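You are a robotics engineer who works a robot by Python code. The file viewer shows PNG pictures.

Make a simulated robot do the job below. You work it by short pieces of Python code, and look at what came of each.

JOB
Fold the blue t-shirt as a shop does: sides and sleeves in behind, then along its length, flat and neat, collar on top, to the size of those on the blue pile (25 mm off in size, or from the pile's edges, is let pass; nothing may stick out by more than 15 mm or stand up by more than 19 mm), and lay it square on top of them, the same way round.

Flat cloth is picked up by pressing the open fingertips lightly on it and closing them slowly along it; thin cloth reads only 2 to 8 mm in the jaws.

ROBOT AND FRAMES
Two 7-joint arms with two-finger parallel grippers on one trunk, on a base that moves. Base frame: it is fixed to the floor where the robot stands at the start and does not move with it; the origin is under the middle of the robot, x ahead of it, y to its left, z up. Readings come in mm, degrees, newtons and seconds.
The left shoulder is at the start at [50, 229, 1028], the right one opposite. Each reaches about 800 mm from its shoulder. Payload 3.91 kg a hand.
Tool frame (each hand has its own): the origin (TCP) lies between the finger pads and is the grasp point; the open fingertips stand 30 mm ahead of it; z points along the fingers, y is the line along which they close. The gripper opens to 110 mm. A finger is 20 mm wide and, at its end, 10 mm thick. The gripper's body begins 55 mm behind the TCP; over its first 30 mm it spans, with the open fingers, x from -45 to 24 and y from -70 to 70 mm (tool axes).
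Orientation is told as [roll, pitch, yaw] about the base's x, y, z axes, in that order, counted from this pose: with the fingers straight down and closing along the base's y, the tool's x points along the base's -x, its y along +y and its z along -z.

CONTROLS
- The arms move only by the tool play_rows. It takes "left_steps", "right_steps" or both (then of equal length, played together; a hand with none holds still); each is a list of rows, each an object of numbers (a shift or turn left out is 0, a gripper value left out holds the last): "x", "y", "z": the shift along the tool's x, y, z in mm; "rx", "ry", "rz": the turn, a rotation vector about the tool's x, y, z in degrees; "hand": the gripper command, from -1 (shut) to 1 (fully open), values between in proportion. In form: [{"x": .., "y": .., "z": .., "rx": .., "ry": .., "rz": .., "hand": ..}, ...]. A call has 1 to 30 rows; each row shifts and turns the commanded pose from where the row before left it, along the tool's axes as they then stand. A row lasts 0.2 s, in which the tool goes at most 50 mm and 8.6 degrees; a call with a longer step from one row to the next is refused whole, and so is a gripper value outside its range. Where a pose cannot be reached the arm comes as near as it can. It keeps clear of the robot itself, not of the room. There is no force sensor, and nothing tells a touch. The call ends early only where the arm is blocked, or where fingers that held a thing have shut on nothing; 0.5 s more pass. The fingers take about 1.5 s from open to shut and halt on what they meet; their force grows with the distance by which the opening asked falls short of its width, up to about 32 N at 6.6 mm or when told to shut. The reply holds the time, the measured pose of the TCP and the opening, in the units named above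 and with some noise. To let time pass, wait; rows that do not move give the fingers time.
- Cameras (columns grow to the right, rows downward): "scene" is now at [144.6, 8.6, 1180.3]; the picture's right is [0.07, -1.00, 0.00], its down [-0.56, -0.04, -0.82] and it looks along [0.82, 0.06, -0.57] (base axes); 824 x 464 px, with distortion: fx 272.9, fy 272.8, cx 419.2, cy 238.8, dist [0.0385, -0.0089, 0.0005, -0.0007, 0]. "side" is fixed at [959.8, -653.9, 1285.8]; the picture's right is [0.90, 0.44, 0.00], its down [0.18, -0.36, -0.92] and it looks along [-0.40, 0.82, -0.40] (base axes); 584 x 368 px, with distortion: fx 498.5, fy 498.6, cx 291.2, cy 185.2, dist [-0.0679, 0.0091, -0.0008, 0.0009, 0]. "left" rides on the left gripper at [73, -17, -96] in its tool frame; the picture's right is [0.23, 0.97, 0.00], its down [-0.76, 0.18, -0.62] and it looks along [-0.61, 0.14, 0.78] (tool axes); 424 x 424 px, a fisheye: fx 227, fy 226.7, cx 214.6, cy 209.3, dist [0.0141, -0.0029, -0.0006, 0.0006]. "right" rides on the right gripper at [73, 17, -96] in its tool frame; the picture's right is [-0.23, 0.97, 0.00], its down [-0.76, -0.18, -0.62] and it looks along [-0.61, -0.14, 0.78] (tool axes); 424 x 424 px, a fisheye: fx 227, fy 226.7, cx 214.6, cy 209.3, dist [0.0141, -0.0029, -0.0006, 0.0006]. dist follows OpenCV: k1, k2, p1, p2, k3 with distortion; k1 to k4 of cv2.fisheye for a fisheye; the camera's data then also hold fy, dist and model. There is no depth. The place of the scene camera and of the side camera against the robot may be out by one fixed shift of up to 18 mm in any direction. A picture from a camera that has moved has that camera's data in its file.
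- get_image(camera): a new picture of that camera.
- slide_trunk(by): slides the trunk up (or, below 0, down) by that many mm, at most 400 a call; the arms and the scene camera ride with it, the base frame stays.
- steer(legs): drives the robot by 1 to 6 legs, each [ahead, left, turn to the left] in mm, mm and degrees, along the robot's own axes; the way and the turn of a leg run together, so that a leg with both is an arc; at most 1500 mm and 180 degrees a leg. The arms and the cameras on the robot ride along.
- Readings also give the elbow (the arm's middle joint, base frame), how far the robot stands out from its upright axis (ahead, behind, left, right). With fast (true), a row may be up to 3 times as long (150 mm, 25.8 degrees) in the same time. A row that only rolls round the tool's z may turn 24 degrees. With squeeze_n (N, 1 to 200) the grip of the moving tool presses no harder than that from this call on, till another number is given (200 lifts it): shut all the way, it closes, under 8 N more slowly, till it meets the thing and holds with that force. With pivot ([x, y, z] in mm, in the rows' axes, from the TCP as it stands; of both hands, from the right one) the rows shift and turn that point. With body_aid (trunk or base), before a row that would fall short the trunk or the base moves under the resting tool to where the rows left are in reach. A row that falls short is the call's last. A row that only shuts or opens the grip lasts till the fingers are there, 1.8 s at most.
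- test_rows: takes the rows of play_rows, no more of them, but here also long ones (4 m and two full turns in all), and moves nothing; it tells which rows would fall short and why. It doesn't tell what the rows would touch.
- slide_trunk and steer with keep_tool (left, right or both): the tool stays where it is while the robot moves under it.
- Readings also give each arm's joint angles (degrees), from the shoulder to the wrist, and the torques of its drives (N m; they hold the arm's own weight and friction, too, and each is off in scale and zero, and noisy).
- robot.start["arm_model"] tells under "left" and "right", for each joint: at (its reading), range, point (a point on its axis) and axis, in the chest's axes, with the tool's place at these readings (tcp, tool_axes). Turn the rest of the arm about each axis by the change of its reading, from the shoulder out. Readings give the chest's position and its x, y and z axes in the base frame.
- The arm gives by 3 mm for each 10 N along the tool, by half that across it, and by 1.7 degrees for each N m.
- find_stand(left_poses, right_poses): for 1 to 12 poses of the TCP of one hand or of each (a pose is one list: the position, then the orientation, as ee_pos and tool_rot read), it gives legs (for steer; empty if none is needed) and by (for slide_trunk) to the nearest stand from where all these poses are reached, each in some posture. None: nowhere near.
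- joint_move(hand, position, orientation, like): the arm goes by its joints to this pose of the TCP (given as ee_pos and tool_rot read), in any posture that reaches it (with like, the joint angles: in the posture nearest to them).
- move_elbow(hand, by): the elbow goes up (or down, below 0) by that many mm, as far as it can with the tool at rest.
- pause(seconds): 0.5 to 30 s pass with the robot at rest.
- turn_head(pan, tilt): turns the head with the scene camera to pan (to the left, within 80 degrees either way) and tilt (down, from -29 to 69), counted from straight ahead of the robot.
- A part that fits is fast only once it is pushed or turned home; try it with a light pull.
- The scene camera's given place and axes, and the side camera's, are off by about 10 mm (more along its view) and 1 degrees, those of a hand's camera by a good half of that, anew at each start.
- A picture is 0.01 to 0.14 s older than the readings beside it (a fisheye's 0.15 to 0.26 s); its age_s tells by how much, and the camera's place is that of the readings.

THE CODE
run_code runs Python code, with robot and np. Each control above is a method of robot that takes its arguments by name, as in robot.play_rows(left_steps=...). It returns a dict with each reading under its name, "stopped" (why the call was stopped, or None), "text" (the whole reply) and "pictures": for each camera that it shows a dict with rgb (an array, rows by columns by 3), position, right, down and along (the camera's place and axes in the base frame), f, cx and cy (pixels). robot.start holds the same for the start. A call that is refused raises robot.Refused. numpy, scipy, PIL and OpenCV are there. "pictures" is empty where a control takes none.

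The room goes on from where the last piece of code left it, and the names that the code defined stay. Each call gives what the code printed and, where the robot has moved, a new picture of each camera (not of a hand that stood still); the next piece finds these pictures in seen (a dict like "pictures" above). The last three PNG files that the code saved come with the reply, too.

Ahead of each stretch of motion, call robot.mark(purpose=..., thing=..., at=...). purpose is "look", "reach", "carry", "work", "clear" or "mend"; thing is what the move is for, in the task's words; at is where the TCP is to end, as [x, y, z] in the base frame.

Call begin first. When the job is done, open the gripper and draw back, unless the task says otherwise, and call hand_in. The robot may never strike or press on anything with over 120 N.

Request:
begin()

```text
The code runs in /workdir/runs/start0.
t: 0.0
left_ee_pos: [308.5, 170.9, 1109.9]
left_tool_rot: [-0.5, -0.2, 0.1]
left_gripper_width: 110.0
left_joint angles: [153.8, 43.3, -111.2, 110.9, -39.9, 98.4, -117.1]
left_joint torques: [7.7, -2.16, 3.19, -4.05, 0.02, -0.02, 0.06]
left_elbow: [162.0, 428.1, 1238.9]
right_ee_pos: [380.7, -170.2, 1122.0]
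right_tool_rot: [0.1, -0.3, 0.0]
right_gripper_width: 110.0
right_joint angles: [152.5, 34.5, -120.3, 95.7, -41.2, 97.1, -129.5]
right_joint torques: [9.0, -2.67, 3.63, -3.39, 0.07, 0.01, -0.1]
right_elbow: [180.9, -389.9, 1259.0]
trunk travel left (down, up): [-248.0, 255.0]
robot x, y, heading: [-0.7, 0.5, 0.0]
stands out: [430.0, 300.0, 500.0, 460.0]
chest position: [0.1, -0.1, 1027.9]
chest axes: [[1.0, 0.0, 0.0], [0.0, 1.0, 0.0], [0.0, 0.0, 1.0]]
head pan, tilt: [4.3, 34.5]
at 0 s; pictures: scene, right, left, side
```

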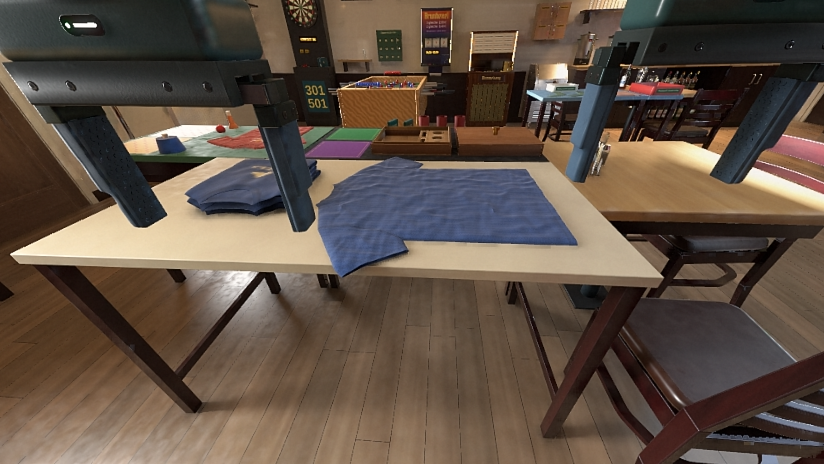

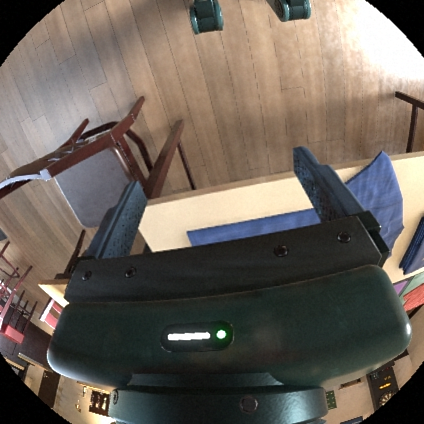

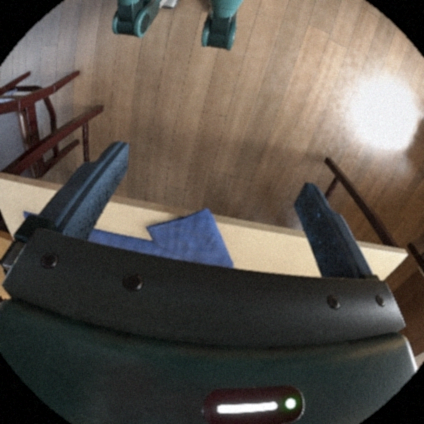

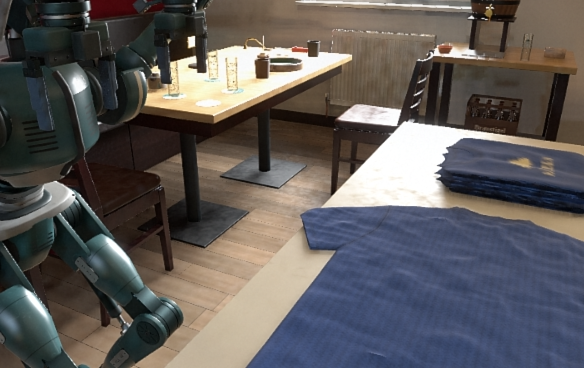

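```python
import cv2, json
from PIL import Image
S=robot.start
print(S.keys())
for k,v in S.items():
    if k not in('pictures','text'): print(k,v)
for c,p in S['pictures'].items():
    print(c,{k:v for k,v in p.items() if k!='rgb'})
def save(a,name,s=2,box=None):
    im=Image.fromarray(a)
    if box: im=im.crop(box)
    im=im.resize((int(im.width*s),int(im.height*s)),Image.LANCZOS); im.save(name)
save(S['pictures']['scene']['rgb'],'s.png',3,(150,120,680,300))
save(S['pictures']['side']['rgb'],'d.png',3,(200,100,584,368))
```

```text
dict_keys(['stopped', 'text', 't', 'left_ee_pos', 'left_tool_rot', 'left_gripper_width', 'left_joint angles', 'left_joint torques', 'left_elbow', 'right_ee_pos', 'right_tool_rot', 'right_gripper_width', 'right_joint angles', 'right_joint torques', 'right_elbow', 'trunk travel left (down, up)', 'robot x, y, heading', 'stands out', 'chest position', 'chest axes', 'head pan, tilt', 'pictures', 'arm_model'])
stopped None
t 0.0
left_ee_pos [308.5, 170.9, 1109.9]
left_tool_rot [-0.5, -0.2, 0.1]
left_gripper_width 110.0
left_joint angles [153.8, 43.3, -111.2, 110.9, -39.9, 98.4, -117.1]
left_joint torques [7.7, -2.16, 3.19, -4.05, 0.02, -0.02, 0.06]
left_elbow [162.0, 428.1, 1238.9]
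right_ee_pos [380.7, -170.2, 1122.0]
right_tool_rot [0.1, -0.3, 0.0]
right_gripper_width 110.0
right_joint angles [152.5, 34.5, -120.3, 95.7, -41.2, 97.1, -129.5]
right_joint torques [9.0, -2.67, 3.63, -3.39, 0.07, 0.01, -0.1]
right_elbow [180.9, -389.9, 1259.0]
trunk travel left (down, up) [-248.0, 255.0]
robot x, y, heading [-0.7, 0.5, 0.0]
stands out [430.0, 300.0, 500.0, 460.0]
chest position [0.1, -0.1, 1027.9]
chest axes [[1.0, 0.0, 0.0], [0.0, 1.0, 0.0], [0.0, 0.0, 1.0]]
head pan, tilt [4.3, 34.5]
arm_model {'left': {'at': [153.75, 43.32, -111.17, 110.93, -39.91, 98.35, -117.07], 'range': [[-66.0, 170.0], [-23.0, 147.0], [-147.0, 147.0], [2.0, 144.0], [-164.0, 164.0], [-115.0, 115.0], [-172.0, 172.0]], 'point': [[50.0, 164.6, 0.0], [50.0, 229.0, 0.0], [79.9, 292.8, 60.7], [161.9, 428.1, 210.6], [215.6, 351.7, 240.5], [307.8, 172.4, 271.8], [308.0, 172.0, 216.8]], 'axis': [[0.0, -1.0, 0.0], [-0.8969, 0.0, 0.4422], [-0.3218, -0.6861, -0.6525], [0.7268, 0.2627, -0.6346], [-0.4518, 0.8788, -0.1537], [0.8894, 0.4572, -0.0008], [-0.0032, 0.008, 1.0]], 'slides': [False, False, False, False, False, False, False], 'tcp': [308.4, 170.9, 81.8], 'tool_axes': [[-1.0, -0.0024, -0.0031], [-0.0023, 1.0, -0.008], [0.0032, -0.008, -1.0]]}, 'right': {'at': [152.54, 34.46, -120.28, 95.7, -41.2, 97.1, -129.53], 'range': [[-66.0, 170.0], [-23.0, 147.0], [-147.0, 147.0], [2.0, 144.0], [-164.0, 164.0], [-115.0, 115.0], [-172.0, 172.0]], 'point': [[50.0, -164.6, 0.0], [50.0, -229.0, 0.0], [85.4, -281.6, 68.0], [181.3, -390.2, 230.8], [250.9, -326.6, 258.0], [379.7, -170.6, 284.0], [380.0, -170.5, 229.0]], 'axis': [[0.0, -1.0, 0.0], [0.8873, 0.0, -0.4611], [0.3802, -0.5658, 0.7317], [-0.6347, 0.4158, 0.6514], [0.6316, 0.7648, 0.1273], [-0.7708, 0.6371, -0.0026], [0.0044, 0.0012, -1.0]], 'slides':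 [False, False, False, False, False, False, False], 'tcp': [380.6, -170.3, 94.0], 'tool_axes': [[-1.0, 0.0007, -0.0044], [0.0007, 1.0, 0.0012], [0.0044, 0.0012, -1.0]]}}
scene {'position': array([ 144.6,    8.6, 1180.3]), 'right': array([ 0.0746, -0.9972,  0.    ]), 'down': array([-0.5647, -0.0422, -0.8242]), 'along': array([ 0.8219,  0.0615, -0.5663]), 'f': 272.9, 'cx': 419.2, 'cy': 238.8, 'fy': 272.8, 'dist': array([ 0.0385, -0.0089,  0.0005, -0.0007,  0.    ]), 'model': 'radial', 'age_s': 0.042}
right {'position': array([ 308.1, -154.3, 1217.8]), 'right': array([0.2287, 0.9735, 0.0013]), 'down': array([ 0.7579, -0.1789,  0.6272]), 'along': array([ 0.6108, -0.1425, -0.7787]), 'f': 227.0, 'cx': 214.6, 'cy': 209.3, 'fy': 226.7, 'dist': array([ 0.0141, -0.0029, -0.0006,  0.0006]), 'model': 'fisheye', 'age_s': 0.164}
left {'position': array([ 236.6,  155.1, 1204.8]), 'right': array([-0.2287,  0.9735, -0.0097]), 'down': array([0.7587, 0.1845, 0.6247]), 'along': array([ 0.6099,  0.1355, -0.7808]), 'f': 227.0, 'cx': 214.6, 'cy': 209.3, 'fy': 226.7, 'dist': array([ 0.0141, -0.0029, -0.0006,  0.0006]), 'model': 'fisheye', 'age_s': 0.163}
side {'position': array([ 959.8, -653.9, 1285.8]), 'right': array([0.8987, 0.4385, 0.    ]), 'down': array([ 0.1766, -0.3619, -0.9153]), 'along': array([-0.4014,  0.8227, -0.4027]), 'f': 498.5, 'cx': 291.2, 'cy': 185.2, 'fy': 498.6, 'dist': array([-0.0679,  0.0091, -0.0008,  0.0009,  0.    ]), 'model': 'radial', 'age_s': 0.076}
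at 0 s; pictures: s.png, d.png
```

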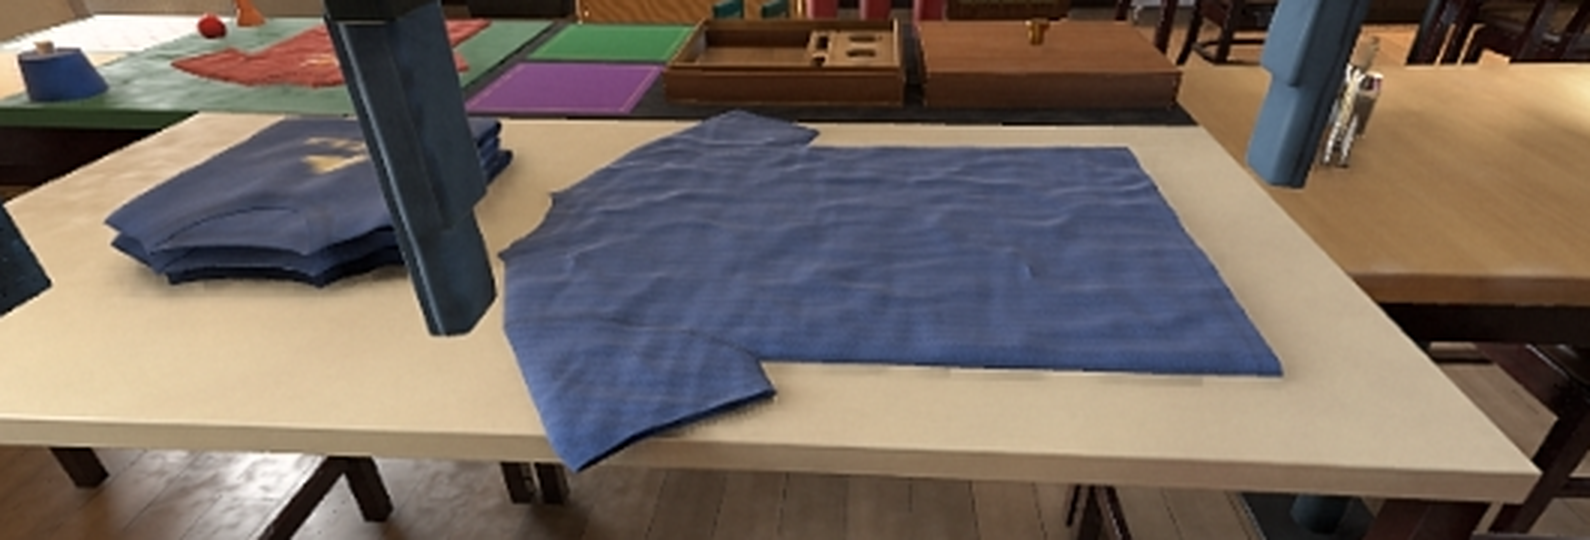

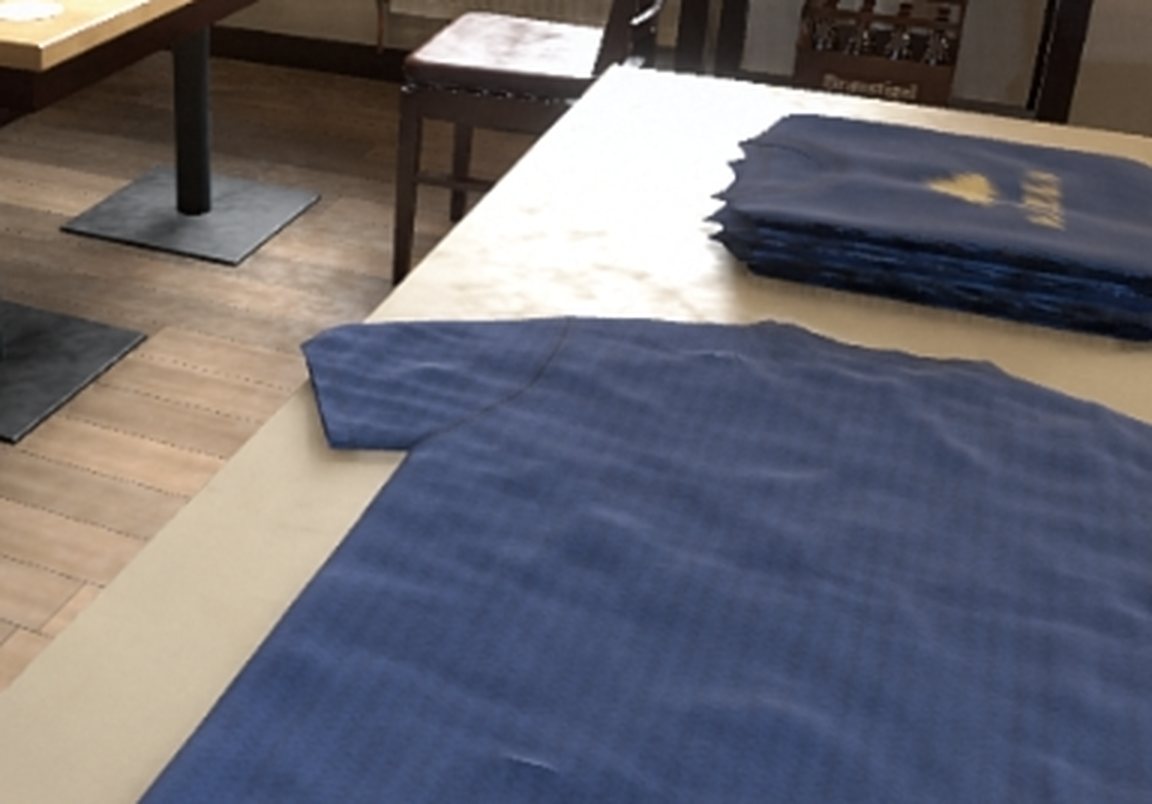

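```python
def Kof(p): return np.array([[p['f'],0,p['cx']],[0,p['fy'],p['cy']],[0,0,1.]])
def Rof(p): return np.array([p['right'],p['down'],p['along']],float)
def ray(p,uv):
    uv=np.array(uv,float).reshape(-1,1,2)
    if p['model']=='fisheye': n=cv2.fisheye.undistortPoints(uv,Kof(p),np.array(p['dist'],float))
    else: n=cv2.undistortPointsIter(uv,Kof(p),np.array(p['dist'],float),None,None,(3,100,1e-9))
    n=n.reshape(-1,2); d=np.c_[n,np.ones(len(n))]@Rof(p)
    return d/np.linalg.norm(d,axis=1,keepdims=True)
def onz(p,uv,z):
    d=ray(p,uv); o=np.array(p['position'],float)
    return (o+d*((z-o[2])/d[:,2:3])).squeeze()
def proj(p,X):
    X=np.array(X,float).reshape(-1,3); c=(X-p['position'])@Rof(p).T
    k=p['dist']
    if p['model']=='fisheye':
        r=np.hypot(c[:,0],c[:,1])+1e-9; th=np.arctan2(r,c[:,2])
        td=th*(1+k[0]*th**2+k[1]*th**4+k[2]*th**6+k[3]*th**8)
        x=c[:,0]/r*td; y=c[:,1]/r*td
    else:
        zz=np.where(c[:,2]>1,c[:,2],np.nan)
        a=c[:,0]/zz;b=c[:,1]/zz;r2=a*a+b*b
        r2=np.where(r2>4.5,np.nan,r2)
        f=1+k[0]*r2+k[1]*r2**2+k[4]*r2**3
        x=a*f+2*k[2]*a*b+k[3]*(r2+2*a*a); y=b*f+k[2]*(r2+2*b*b)+2*k[3]*a*b
    return np.c_[x*p['f']+p['cx'],y*p['fy']+p['cy']]
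def tri(obs):
    A=np.zeros((3,3));b=np.zeros(3);L=[]
    for p,uv in obs:
        d=ray(p,uv)[0];M=np.eye(3)-np.outer(d,d);A+=M;b+=M@p['position'];L.append((M,p['position']))
    X=np.linalg.solve(A,b)
    return X.round(1),[round(float(np.linalg.norm(M@(X-o))),1) for M,o in L]
P0=S['pictures']; sc=P0['scene']; sd=P0['side']
def s3(u,v): return (150+(u+.5)/3-.5,120+(v+.5)/3-.5)
def d3(u,v): return (200+(u+.5)/3-.5,100+(v+.5)/3-.5)
print('armpit',tri([(sc,s3(757,358)),(sd,d3(410,452))]))
print('sleeve low',tri([(sc,s3(777,393)),(sd,d3(331,446))]))
print('sleeve top',tri([(sc,s3(578,470)),(sd,d3(302,346))]))
print('collar near',tri([(sc,s3(499,256)),(sd,d3(768,321))]))
print('collar far',tri([(sc,s3(552,192)),(sd,d3(990,362))]))
print('table corner',tri([(sc,(10,254)),(sd,d3(614,65))]))
print('sleeve top', tri([(sc,s3(578,470)),(P0['left'],(208,209)),(P0['right'],(383,150))]))
print('hem', tri([(sc,s3(1283,374)),(P0['left'],(24,212)),(P0['right'],(187,231))]))
print('table corner R',tri([(sc,(663,277)),(P0['right'],(143,200))]))
print('table corner L',tri([(sc,(10,254)),(P0['left'],(408,251)),(sd,d3(614,65))]))
```

```text
armpit (array([687. ,  92.1, 805.6]), [1.8, 1.8])
sleeve low (array([641.5,  72. , 807.2]), [3.6, 3.6])
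sleeve top (array([559.9, 203.1, 796. ]), [5.1, 5.1])
collar near (array([855.5, 373.6, 802.9]), [5.3, 5.3])
collar far (array([1007.1,  370. ,  806. ]), [4.5, 4.5])
table corner (array([588.8, 974.6, 796.2]), [10.3, 10.3])
sleeve top (array([564.1, 208.4, 785.7]), [5.0, 4.4, 3.3])
hem (array([ 668.2, -306.3,  825.1]), [2.6, 3.1, 1.4])
table corner R (array([ 514.4, -351.1,  876.8]), [8.8, 8.8])
table corner L (array([586.5, 984.5, 794. ]), [12.5, 6.5, 9.7])
at 0 s; pictures: none, as the robot has not moved
```

```python
def ortho(p,z,xr=(450,1450),yr=(-550,1050),res=1.0,grid=100,name=None):
    xs=np.arange(xr[1],xr[0],-res); ys=np.arange(yr[1],yr[0],-res)
    X,Y=np.meshgrid(xs,ys,indexing='ij')
    uv=proj(p,np.c_[X.ravel(),Y.ravel(),np.full(X.size,z)])
    uv=np.nan_to_num(uv,nan=-10).astype(np.float32)
    im=cv2.remap(p['rgb'],uv[:,0].reshape(X.shape),uv[:,1].reshape(X.shape),cv2.INTER_CUBIC)
    im=np.ascontiguousarray(im)
    if grid:
        ov=im.copy()
        for x in range(int(np.ceil(xr[0]/grid))*grid,int(xr[1]),grid):
            r=int(round((xr[1]-x)/res)); cv2.line(ov,(0,r),(im.shape[1],r),(0,255,0),1); cv2.putText(im,str(x),(2,r-2),0,.45,(255,0,0),1);cv2.putText(ov,str(x),(2,r-2),0,.45,(255,0,0),1)
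        for y in range(int(np.ceil(yr[0]/grid))*grid,int(yr[1]),grid):
            c=int(round((yr[1]-y)/res)); cv2.line(ov,(c,0),(c,im.shape[0]),(0,255,0),1); cv2.putText(im,str(y),(c+2,12),0,.45,(255,0,0),1);cv2.putText(ov,str(y),(c+2,12),0,.45,(255,0,0),1)
        im=cv2.addWeighted(im,.7,ov,.3,0)
    if name: Image.fromarray(im).save(name)
    return im
ortho(sc,800,res=1.2,name='o1.png'); ortho(sd,800,res=1.2,name='o2.png');
```

```text
at 0 s; pictures: o1.png, o2.png
```

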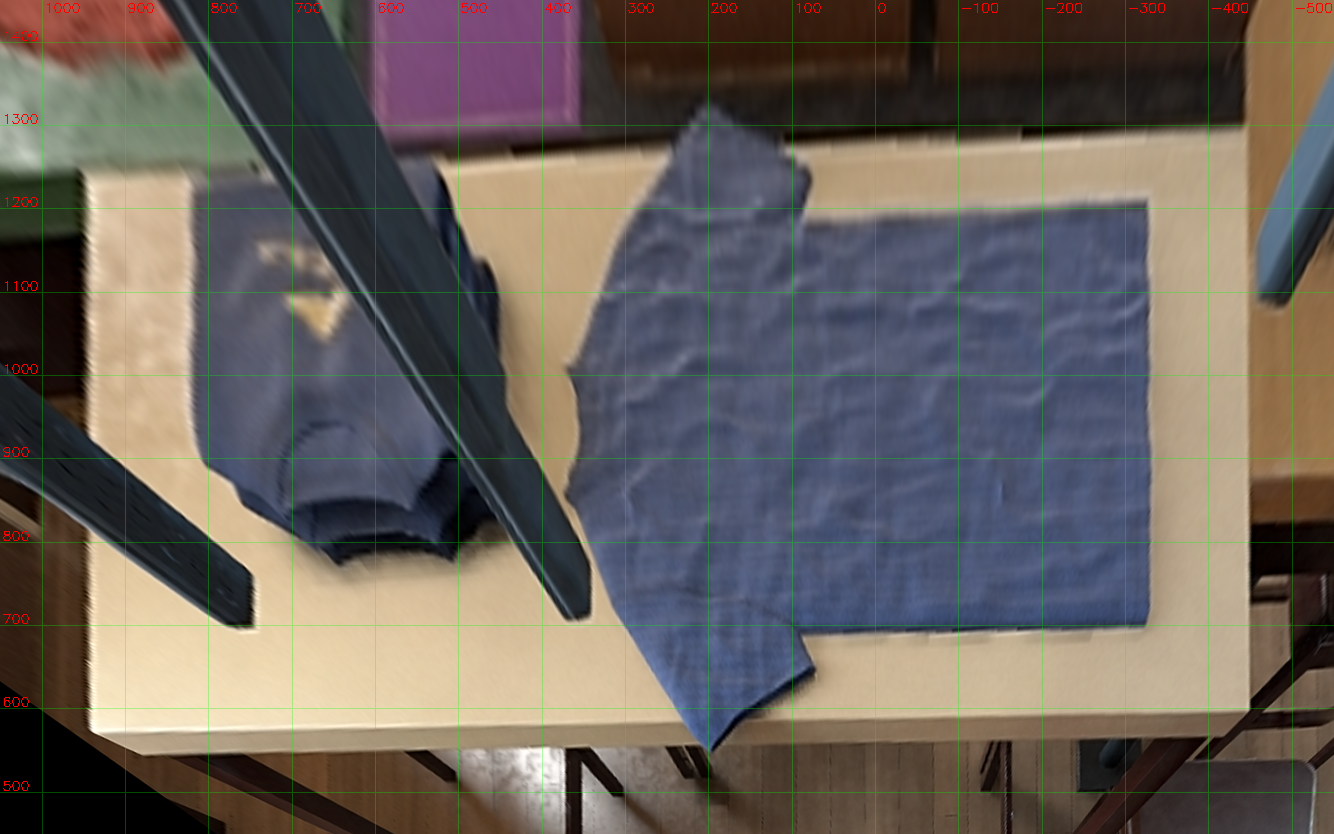

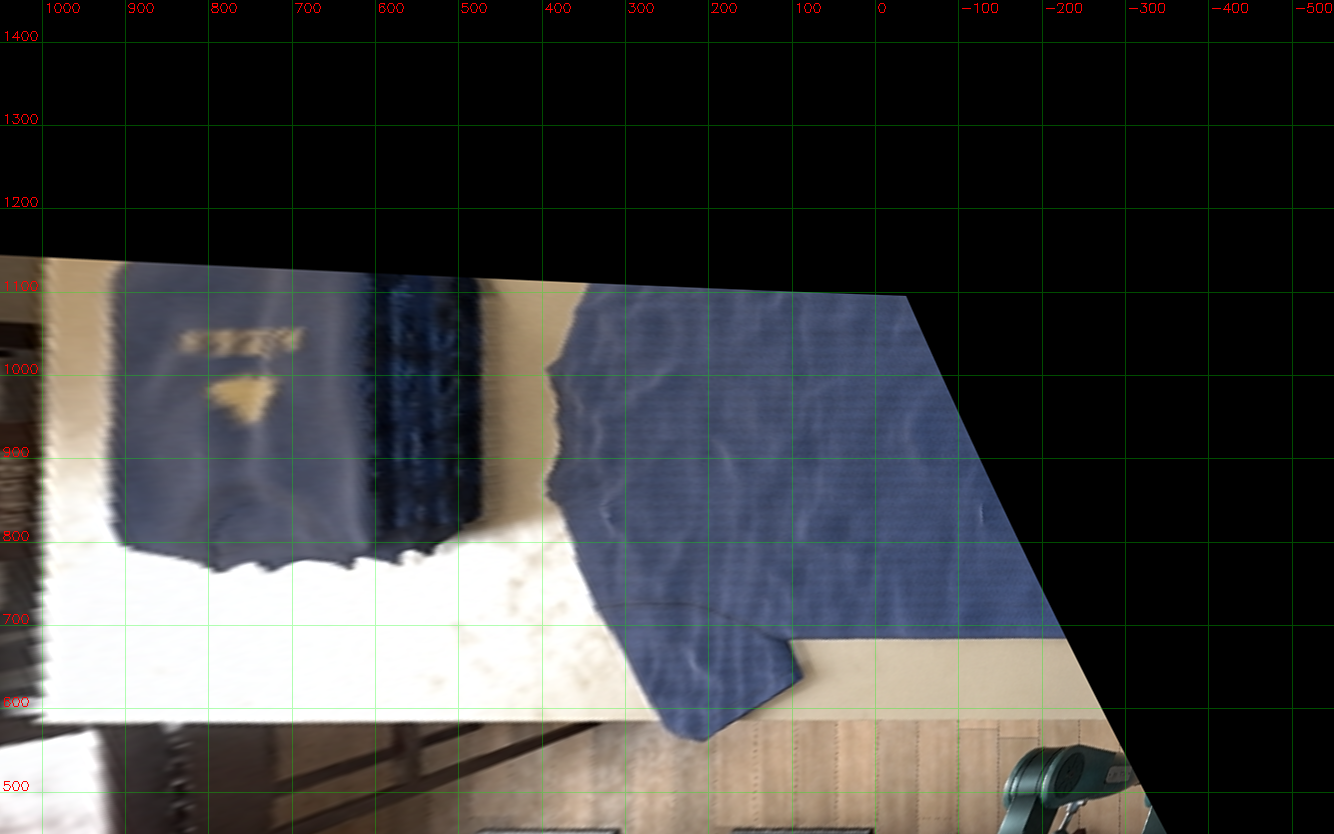

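```python
im=cv2.resize(sd['rgb'],None,fx=3,fy=3,interpolation=cv2.INTER_CUBIC)
im=np.clip((im/255.)**0.6*255,0,255).astype(np.uint8)
for x in range(-100,601,100):
    pts=proj(sd,[[x,0,z] for z in range(200,1301,50)])
    pts=((pts+.5)*3-.5)
    cv2.polylines(im,[pts.astype(np.int32)],False,(255,255,0),1)
    cv2.putText(im,str(x),tuple(pts[12].astype(int)),0,.5,(255,255,0),1)
for z in range(200,1301,100):
    pts=proj(sd,[[x,0,z] for x in range(-100,601,50)])
    pts=((pts+.5)*3-.5)
    cv2.polylines(im,[pts.astype(np.int32)],False,(255,0,0),1)
    cv2.putText(im,str(z),tuple(pts[-1].astype(int)),0,.5,(255,0,0),1)
Image.fromarray(im[:,:1150]).save('r.png')
print(onz(P0['left'],[(130,35),(218,47)],50), onz(P0['right'],[(207,30),(295,19)],50))
print(tri([(P0['left'],(128,35)),(P0['right'],(207,31))]),tri([(P0['left'],(217,47)),(P0['right'],(295,20))]))
for xx in (1000,1100,1195):
  for pit in (0,-30,-45):
    r=robot.find_stand(left_poses=[[xx,250,830,0,pit,0]],right_poses=[[xx,-250,830,0,pit,0]])
    print(xx,pit,r.get('text'))
```

```text
[[ 195.7723957  -280.75274464   50.        ]
 [ 194.36104838  149.85652606   50.        ]] [[ 178.0526733  -158.33002431   50.        ]
 [ 183.50646349  267.69308872   50.        ]]
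(array([ 213.7, -159.1,  388.6]), [5.7, 5.7]) (array([214.3, 149.4, 372. ]), [7.5, 7.5])
1000 0 legs: [[450.0, 0.0, 0.0]]
by: 0.0
1000 -30 legs: [[375.0, 0.0, 0.0]]
by: 0.0
1000 -45 legs: [[375.0, 0.0, 0.0]]
by: 0.0
1100 0 legs: None
by: None
1100 -30 legs: [[450.0, 0.0, 0.0]]
by: 0.0
1100 -45 legs: [[450.0, 0.0, 0.0]]
by: 0.0
1195 0 legs: None
by: None
1195 -30 legs: None
by: None
1195 -45 legs: [[450.0, 0.0, 0.0]]
by: 0.0
at 0 s; pictures: scene, side, r.png
```

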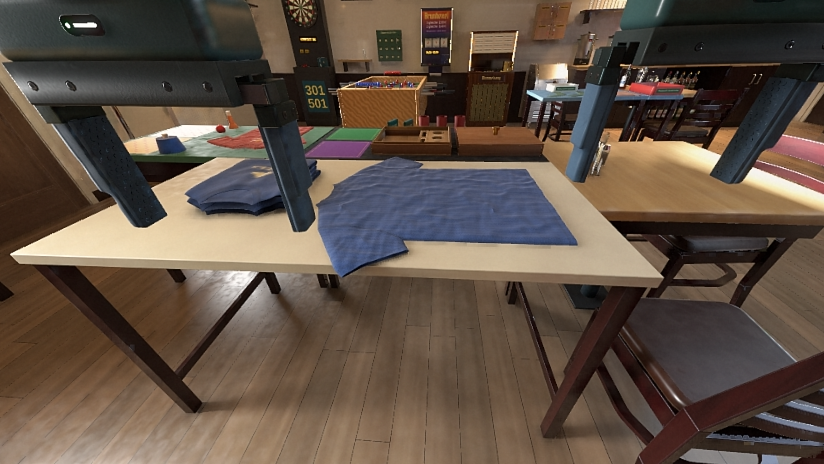

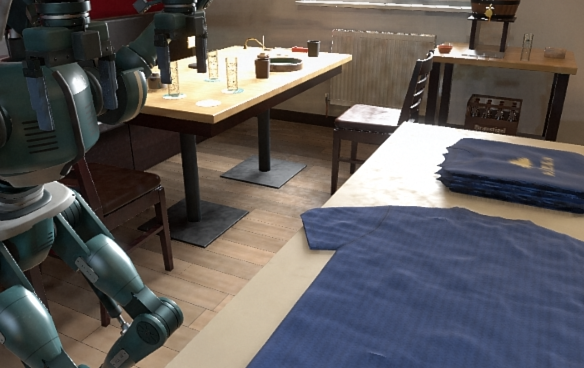

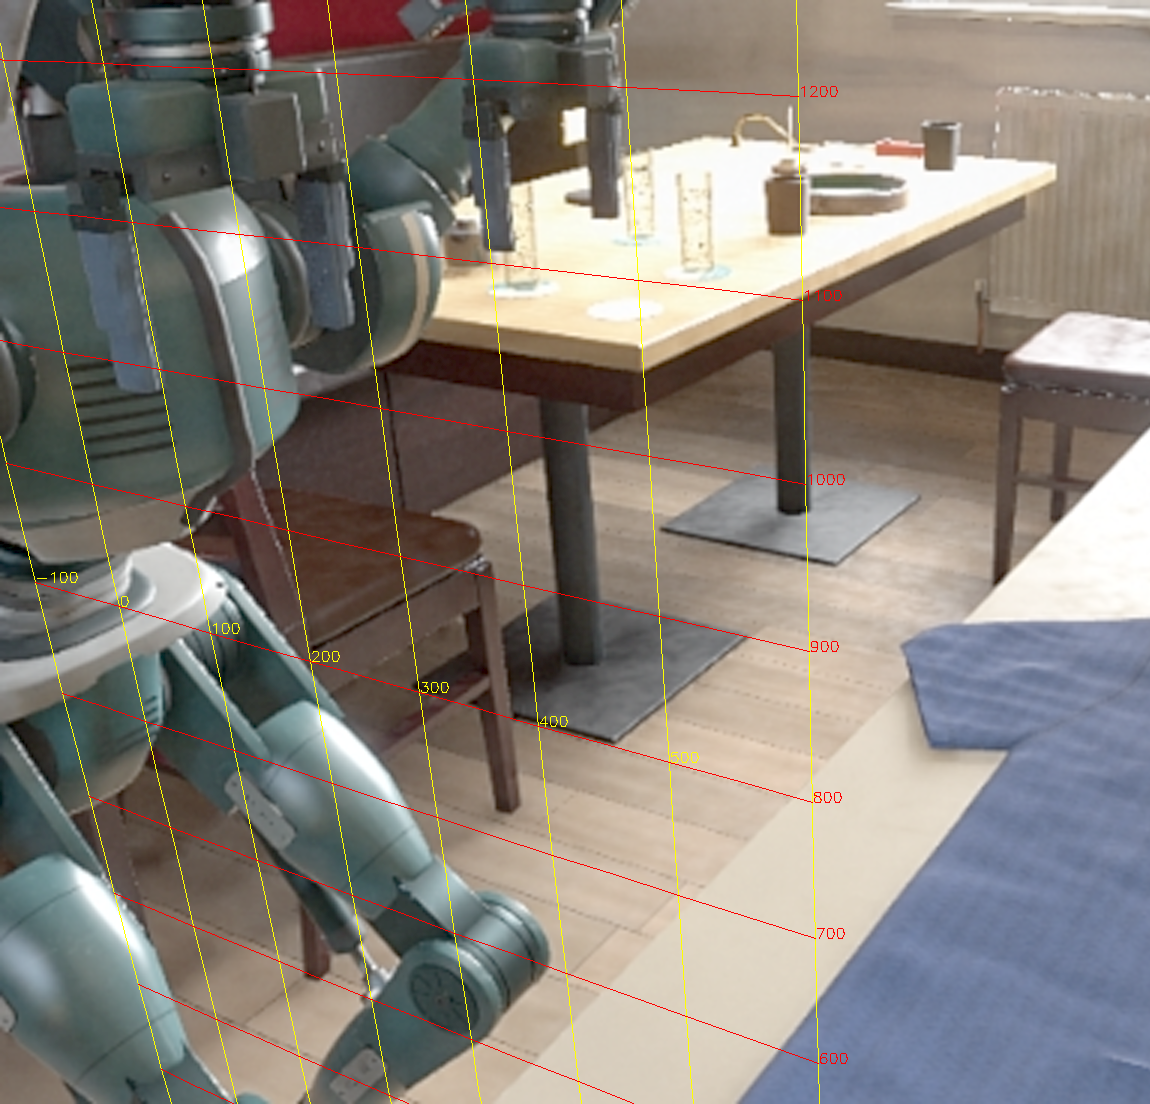

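```python
# average several frames for less grain
def avg(cam,n=6):
    ps=[]
    for i in range(n):
        r=robot.get_image(camera=cam); ps.append(r['pictures'][cam])
    p=dict(ps[-1]); p['rgb']=np.mean([q['rgb'] for q in ps],0).round().astype(np.uint8); return p
sdA=avg('side'); scA=avg('scene')
def gam(a,g=0.7): return np.clip((a/255.)**g*255,0,255).astype(np.uint8)
save(gam(sdA['rgb']),'a.png',8,(424,125,584,225))
save(gam(scA['rgb']),'b.png',8,(175,145,335,225))
```

```text
at 0 s; pictures: a.png, b.png
```

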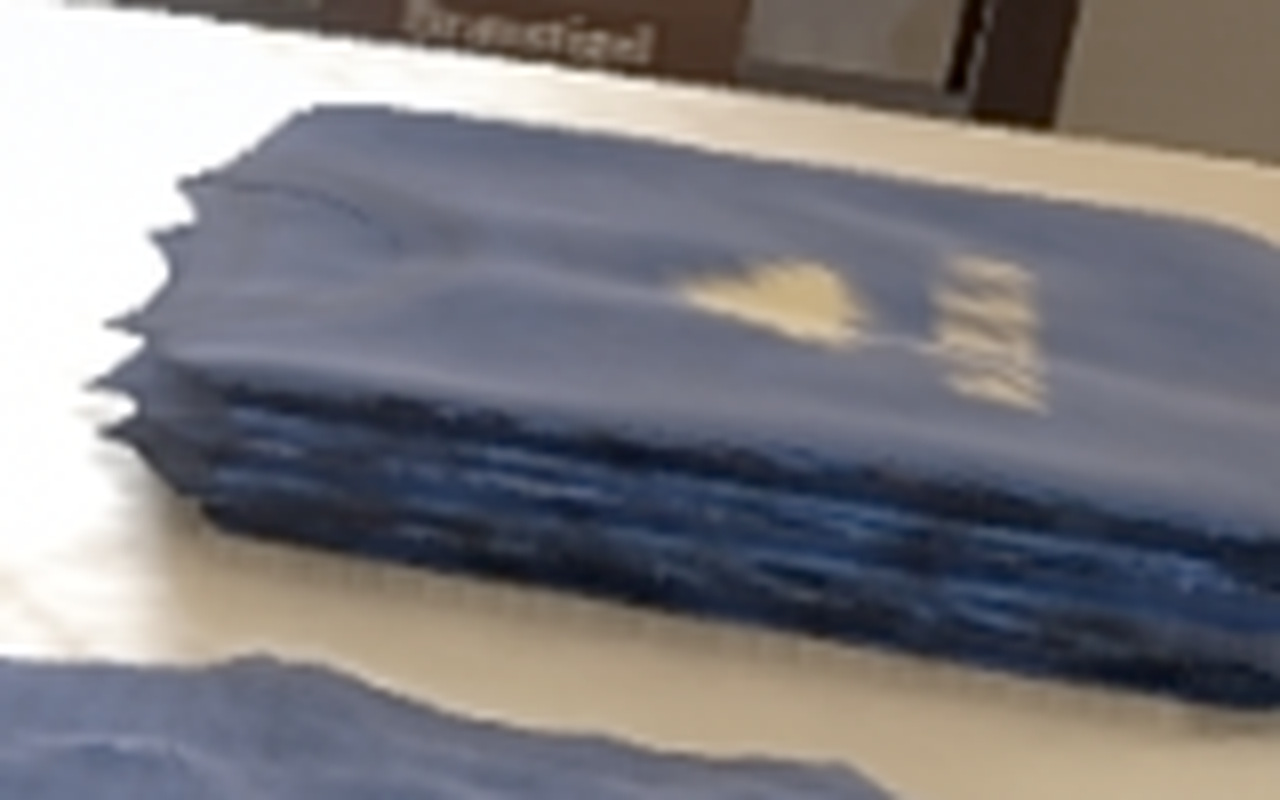

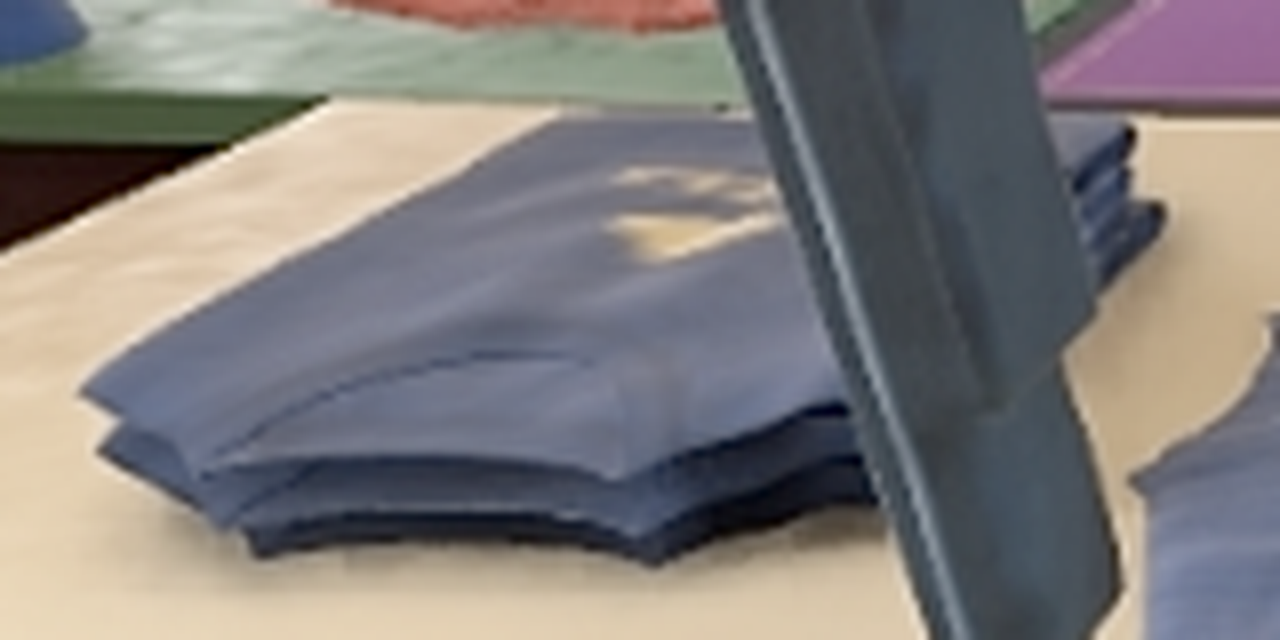

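```python
a8=lambda u,v:(424+(u+.5)/8-.5,125+(v+.5)/8-.5)
b8=lambda u,v:(175+(u+.5)/8-.5,145+(v+.5)/8-.5)
print('neckL',tri([(sc,b8(200,478)),(sd,a8(178,183))]))
print('neckR',tri([(sc,b8(620,478)),(sd,a8(105,325))]))
print('neckR2',tri([(sc,b8(645,535)),(sd,a8(85,387))]))
print('neckR3',tri([(sc,b8(655,565)),(sd,a8(95,433))]))
print('cornerL',tri([(sc,b8(80,392)),(sd,a8(315,105))]))
print('logo tip',tri([(sc,b8(650,262)),(sd,a8(680,293))]))
print('logo L',tri([(sc,b8(608,222)),(sd,a8(815,262))]))
ortho(scA,850,xr=(700,1250),yr=(350,900),res=.7,grid=50,name='a.png');ortho(sdA,850,xr=(700,1250),yr=(350,900),res=.7,grid=50,name='b.png')
from scipy.spatial.transform import Rotation as Rot, Slerp
R0=np.diag([-1.,1,-1])
def Rrpy(r,p,y): return Rot.from_euler('xyz',[r,p,y],degrees=True).as_matrix()@R0
def rpy(R): return Rot.from_matrix(R@R0).as_euler('xyz',degrees=True)
AM=S['arm_model']
def fk(h,q):
    m=AM[h]; R=np.eye(3); t=np.zeros(3); pts=[]
    for i in range(7):
        p=np.array(m['point'][i]); a=np.array(m['axis'][i]); a=a/np.linalg.norm(a)
        pts.append(R@p+t)
        Ri=Rot.from_rotvec(a*np.radians(q[i]-m['at'][i])).as_matrix()
        t=R@(p-Ri@p)+t; R=R@Ri
    return R@np.array(m['tcp'])+t, R@np.array(m['tool_axes']).T, np.array(pts)
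for h in('left','right'):
    p,R,pts=fk(h,S[h+'_joint angles']); print(p+S['chest position'],rpy(R))
```

```text
neckL (array([779.3, 658.7, 834.8]), [7.8, 7.8])
neckR (array([783.1, 513.8, 837.2]), [6.0, 6.0])
neckR2 (array([779.8, 510.4, 817.4]), [6.1, 6.1])
neckR3 (array([784.1, 514.3, 802.1]), [5.4, 5.4])
cornerL (array([813.4, 721. , 848.6]), [8.1, 8.1])
logo tip (array([942.6, 592. , 847.9]), [5.9, 5.9])
logo L (array([979.3, 630.6, 850.2]), [6.9, 6.9])
[ 308.46689545  170.94114859 1109.92142765] [-0.41276763 -0.18593522  0.13343852]
[ 380.81792999 -170.6365951  1121.6323364 ] [ 0.09677752 -0.20067579 -0.10345291]
at 0 s; pictures: a.png, b.png
```

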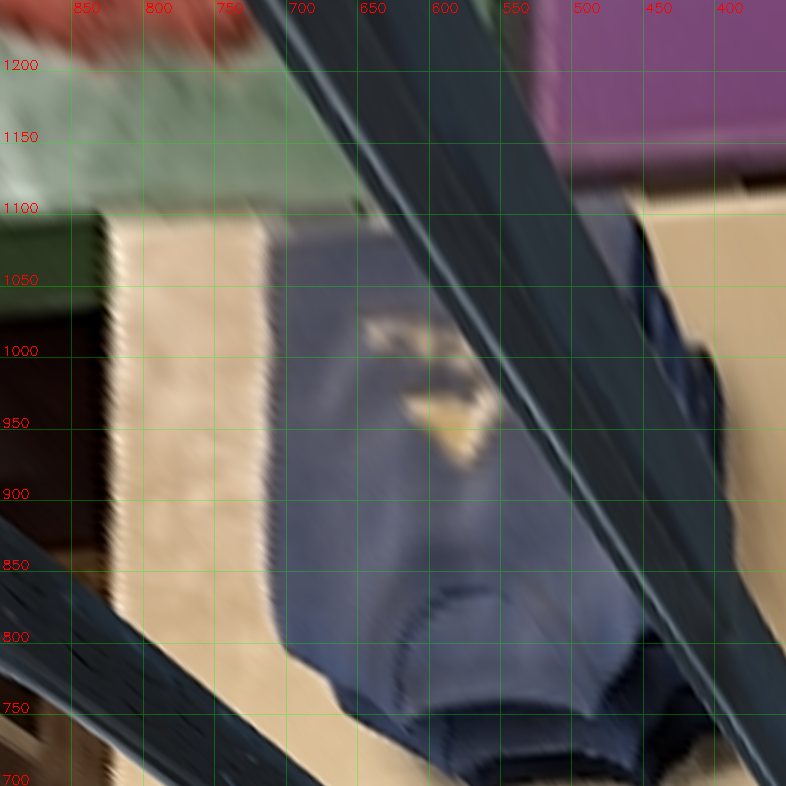

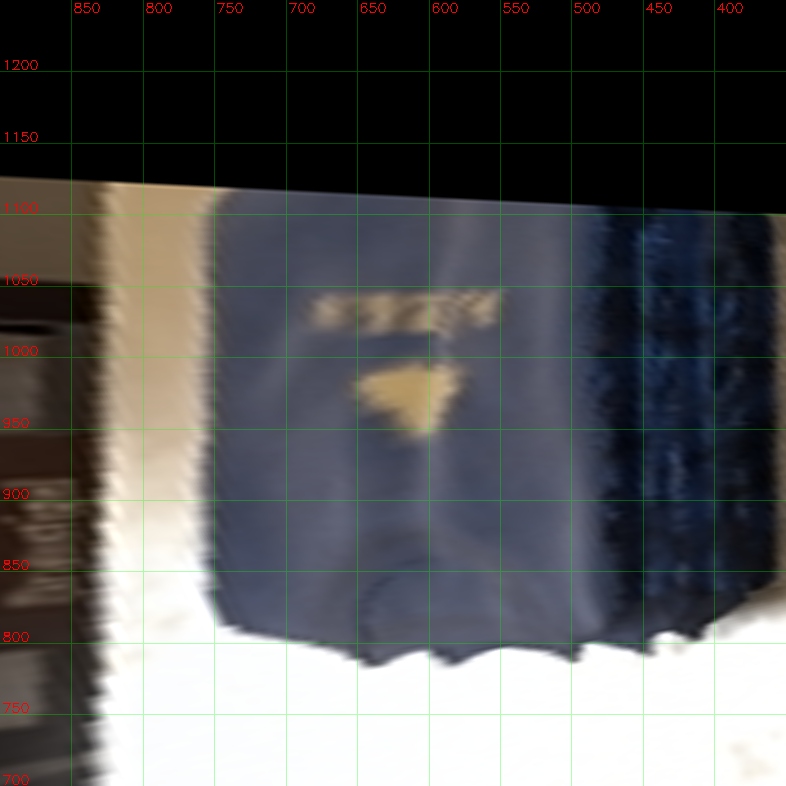

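```python
from scipy.interpolate import PchipInterpolator
from scipy.spatial.transform import RotationSpline
last=S
CMD={h:(np.array(S[h+'_ee_pos'],float),Rrpy(*S[h+'_tool_rot'])) for h in('left','right')}
GW={'left':110.,'right':110.}
def sync(r=None,hands=('left','right')):
    r=r or last
    for h in hands: CMD[h]=(np.array(r[h+'_ee_pos'],float),Rrpy(*r[h+'_tool_rot']))
def T(tip,ori):
    R=Rrpy(*ori) if np.ndim(ori)==1 else ori
    return (np.array(tip,float)-30*R[:,2],R)
def tipof(pose): return pose[0]+30*pose[1][:,2]
def w2h(w): return float(np.clip(w/55.-1,-1,1))
def torows(start,poses,ws=None):
    p,R=start; rows=[]
    for i,(q,Q) in enumerate(poses):
        d=R.T@(q-p); rv=Rot.from_matrix(R.T@Q).as_rotvec(degrees=True)
        row=dict(x=d[0],y=d[1],z=d[2],rx=rv[0],ry=rv[1],rz=rv[2]); row={k:float(v) for k,v in row.items()}
        if ws is not None and ws[i] is not None: row['hand']=w2h(ws[i])
        rows.append(row); p,R=q,Q
    return rows
def interp(keys,n,ts=None,ease=True):
    "keys: poses incl. the start; smooth path of the fingertip through them"
    k=len(keys); ts=np.linspace(0,1,k) if ts is None else np.array(ts,float)/ts[-1]
    P=PchipInterpolator(ts,np.array([tipof(x) for x in keys])) 
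    Sl=Slerp(ts,Rot.from_matrix([x[1] for x in keys]))
    u=np.arange(1,n+1)/n
    if ease: u=np.clip(0.5*u+0.5*(0.5-0.5*np.cos(np.pi*u)),0,1)
    return [T(P(t),Sl(t).as_matrix()) for t in u]
def show(r):
    s=f"t={r['t']} stop={r['stopped']} base={r['robot x, y, heading']} chest z={r['chest position'][2]}"
    for h in('left','right'):
        m=(np.array(r[h+'_ee_pos']),Rrpy(*r[h+'_tool_rot']))
        s+=f"\n {h}: tip={tipof(m).round(1)} err={(m[0]-CMD[h][0]).round(1)} rot={r[h+'_tool_rot']} w={r[h+'_gripper_width']} q={r[h+'_joint angles']} tq={r[h+'_joint torques']} elb={r[h+'_elbow']}"
    print(s)
def play(L=None,R=None,wl=None,wr=None,quiet=False,**kw):
    global last
    n=len(L if L is not None else R)
    nch=int(np.ceil(n/30)); sz=int(np.ceil(n/nch))
    for a in range(0,n,sz):
        args={}
        for h,ps,ws in(('left',L,wl),('right',R,wr)):
            if ps is not None: args[h+'_steps']=torows(CMD[h],ps[a:a+sz],None if ws is None else ws[a:a+sz])
        r=robot.play_rows(**args,**kw); last=r
        for h,ps,ws in(('left',L,wl),('right',R,wr)):
            if ps is not None:
                CMD[h]=ps[a:a+sz][-1]
                if ws is not None and ws[a:a+sz][-1] is not None: GW[h]=ws[a:a+sz][-1]
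        if r['stopped']:
            print('STOPPED',r['text']); sync(r); break
    if not quiet: show(r)
    return r
def test(L=None,R=None,off=(0,0,0)):
    args={}
    for h,ps in(('left',L),('right',R)):
        if ps is not None: args[h+'_steps']=torows(CMD[h],[(p-np.array(off),Q) for p,Q in ps])
    try:
        r=robot.test_rows(**args); print(r['text'][:900]); return r
    except robot.Refused as e: print('refused',e)
L=[T((618,190,900),(0,-35,0)),T((618,190,800),(0,-35,0)),T((443,190,835),(0,-15,0)),T((560,190,960),(0,0,0)),T((700,190,950),(0,15,0))]
R=[T((703,-295,900),(0,-35,0)),T((703,-295,800),(0,-35,0)),T((528,-295,835),(0,-15,0)),T((600,-295,890),(0,0,0)),T((680,-295,880),(0,15,0))]
test(L,R,(170,-50,150));
L2=L+[T((821,190,815),(0,30,0))];R2=R+[T((736,-295,815),(0,30,0))]
test(L2,R2,(170,-50,150));
test(L2[3:],R2[3:],(330,-50,150));
test(L2[3:],R2[3:],(400,-50,150));
test(L2[3:],R2[3:],(400,-50,250));
```

```text
left hand would fall short: row 3 (row 3: joint 4 at its end (1 is at the shoulder); short by 23.0 mm and 2.0 degrees; another posture of the arm reaches the last pose; with body_aid the robot looks for a place from which the rows are in reach)
left hand would fall short: row 3, 6 (row 3: joint 4 at its end (1 is at the shoulder); short by 23.0 mm and 2.0 degrees; no clear posture reaches the last pose from here; it does with the base 200.0 mm ahead and 0.0 to the left; with body_aid the robot looks for a place from which the rows are in reach)
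right hand would fall short: row 6 (row 6: joint 7 at its end (1 is at the shoulder); short by 31.0 mm and 5.0 degrees; no clear posture reaches the last pose from here; it does with the base 100.0 mm ahead and 0.0 to the left; it does with the tool turned by [0.0, -30.0, 0.0] degrees about the base axes; with body_aid the robot looks for a place from which the rows are in reach)
left hand would fall short: row 1 (row 1: joint 4 at its end (1 is at the shoulder); short by 97.0 mm and 0.0 degrees; another posture of the arm reaches the last pose; with body_aid the robot looks for a place from which the rows are in reach)
left hand would fall short: row 1, 2 (row 1: joint 4 at its end (1 is at the shoulder); short by 154.0 mm and 0.0 degrees; another posture of the arm reaches the last pose; with body_aid the robot looks for a place from which the rows are in reach)
right hand would fall short: row 1, 2 (row 1: joint 4 at its end (1 is at the shoulder); short by 151.0 mm and 0.0 degrees; another posture of the arm reaches the last pose; with body_aid the robot looks for a place from which the rows are in reach)
left hand would fall short: row 1, 2 (row 1: joint 4 at its end (1 is at the shoulder); short by 231.0 mm and 0.0 degrees; another posture of the arm reaches the last pose; with body_aid the robot looks for a place from which the rows are in reach)
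right hand would fall short: row 1, 2 (row 1: joint 4 at its end (1 is at the shoulder); short by 205.0 mm and 0.0 degrees; another posture of the arm reaches the last pose; with body_aid the robot looks for a place from which the rows are in reach)
at 0 s; pictures: scene, side
```

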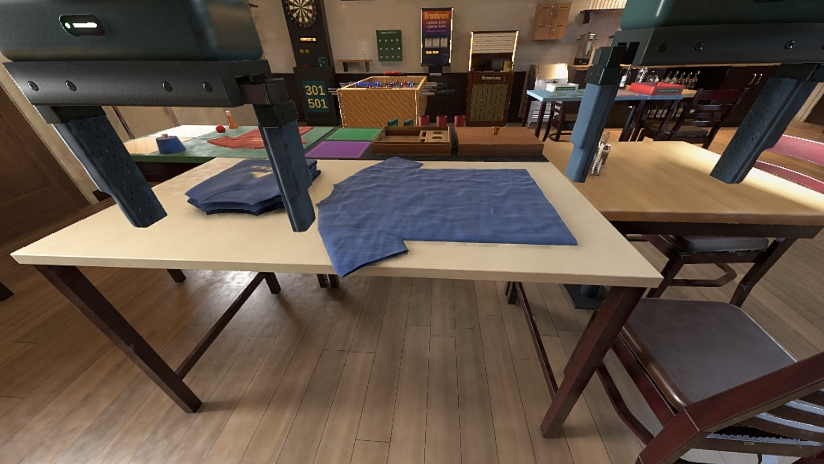

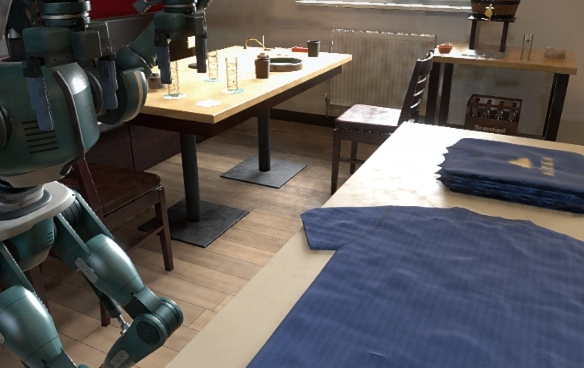

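```python
print('chair',onz(sc,[(640,298),(600,345),(680,410),(740,305)],450).round())
robot.mark(purpose='reach',thing='blue t-shirt, near sleeve and hem corner',at=[600,190,900])
r=robot.slide_trunk(by=200)
r=robot.steer(legs=[[170,-50,0]]); 
r=robot.turn_head(pan=12,tilt=48); last=r; sync(); show(r)
gl=T((600,190,880),(0,-30,0)); gr=T((685,-295,880),(0,-30,0))
n=16
L=interp([CMD['left'],gl],n); R=interp([CMD['right'],gr],n)
test(L,R)
```

```text
chair [[  895.  -719.   450.]
 [  687.  -492.   450.]
 [  520.  -599.   450.]
 [  890. -1033.   450.]]
t=6.2 stop=None base=[167.7, -52.2, -0.1] chest z=1227.7
 left: tip=[ 474.3  118.7 1279.7] err=[0. 0. 0.] rot=[-0.4, -0.2, 0.0] w=110.0 q=[153.7, 43.3, -111.2, 110.9, -39.9, 98.3, -117.1] tq=[7.67, -2.24, 3.16, -4.05, 0.01, -0.04, 0.05] elb=[328.0, 376.0, 1438.0]
 right: tip=[ 545.8 -222.6 1291.7] err=[0. 0. 0.] rot=[0.1, -0.2, -0.2] w=110.0 q=[152.5, 34.5, -120.3, 95.7, -41.2, 97.1, -129.5] tq=[9.02, -2.71, 3.63, -3.42, 0.07, 0.01, -0.09] elb=[345.9, -442.0, 1459.0]
every row is in reach
at 6 s; pictures: scene, right, left, side
```

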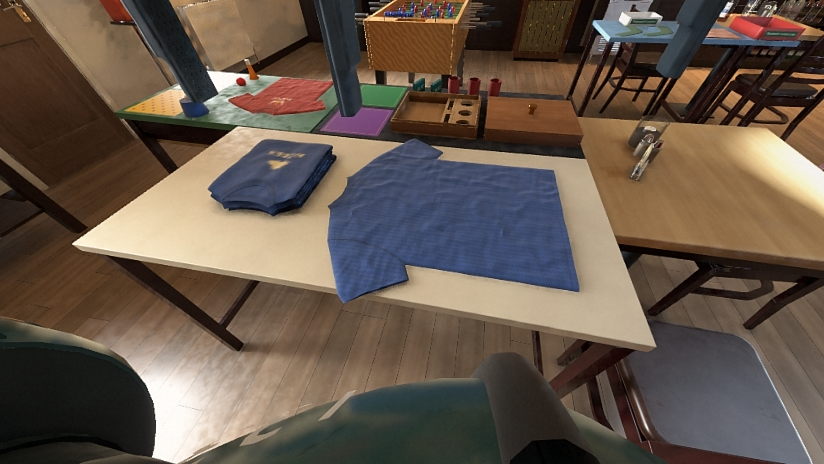

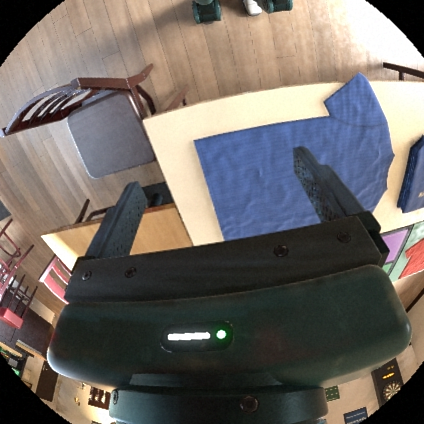

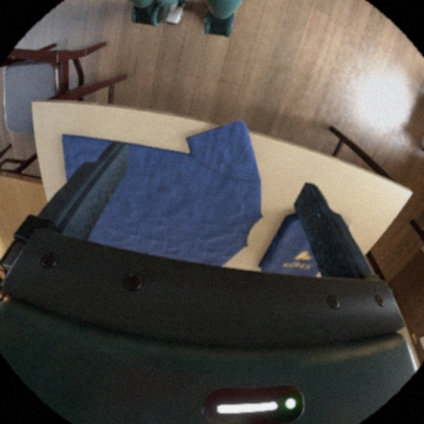

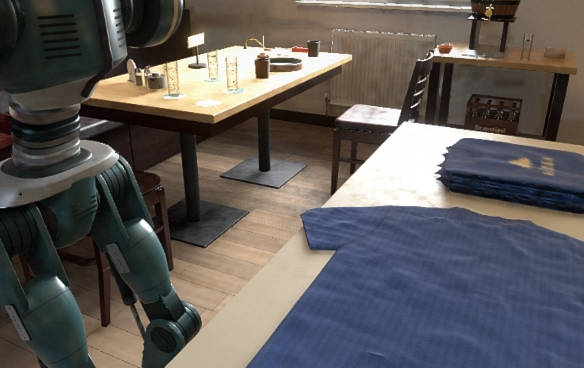

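```python
P1={c:avg(c) for c in('scene','left','right')}; P1['side']=sdA; P0=dict(P0); P0['scene']=scA
save(P1['scene']['rgb'],'a.png',3,(60,110,400,330))
save(P1['scene']['rgb'],'b.png',3,(340,110,680,370))
im=np.hstack([P1['left']['rgb'][60:300],P1['right']['rgb'][60:300]]); save(im,'c.png',2)
print({k:v for k,v in P1['scene'].items() if k!='rgb'})
```

```text
{'position': array([ 293.4,  -30.6, 1354.6]), 'right': array([ 0.2061, -0.9785,  0.    ]), 'down': array([-0.7263, -0.153 , -0.6701]), 'along': array([ 0.6557,  0.1381, -0.7423]), 'f': 272.9, 'cx': 419.2, 'cy': 238.8, 'fy': 272.8, 'dist': array([ 0.0385, -0.0089,  0.0005, -0.0007,  0.    ]), 'model': 'radial', 'age_s': 0.033}
at 6 s; pictures: a.png, b.png, c.png
```

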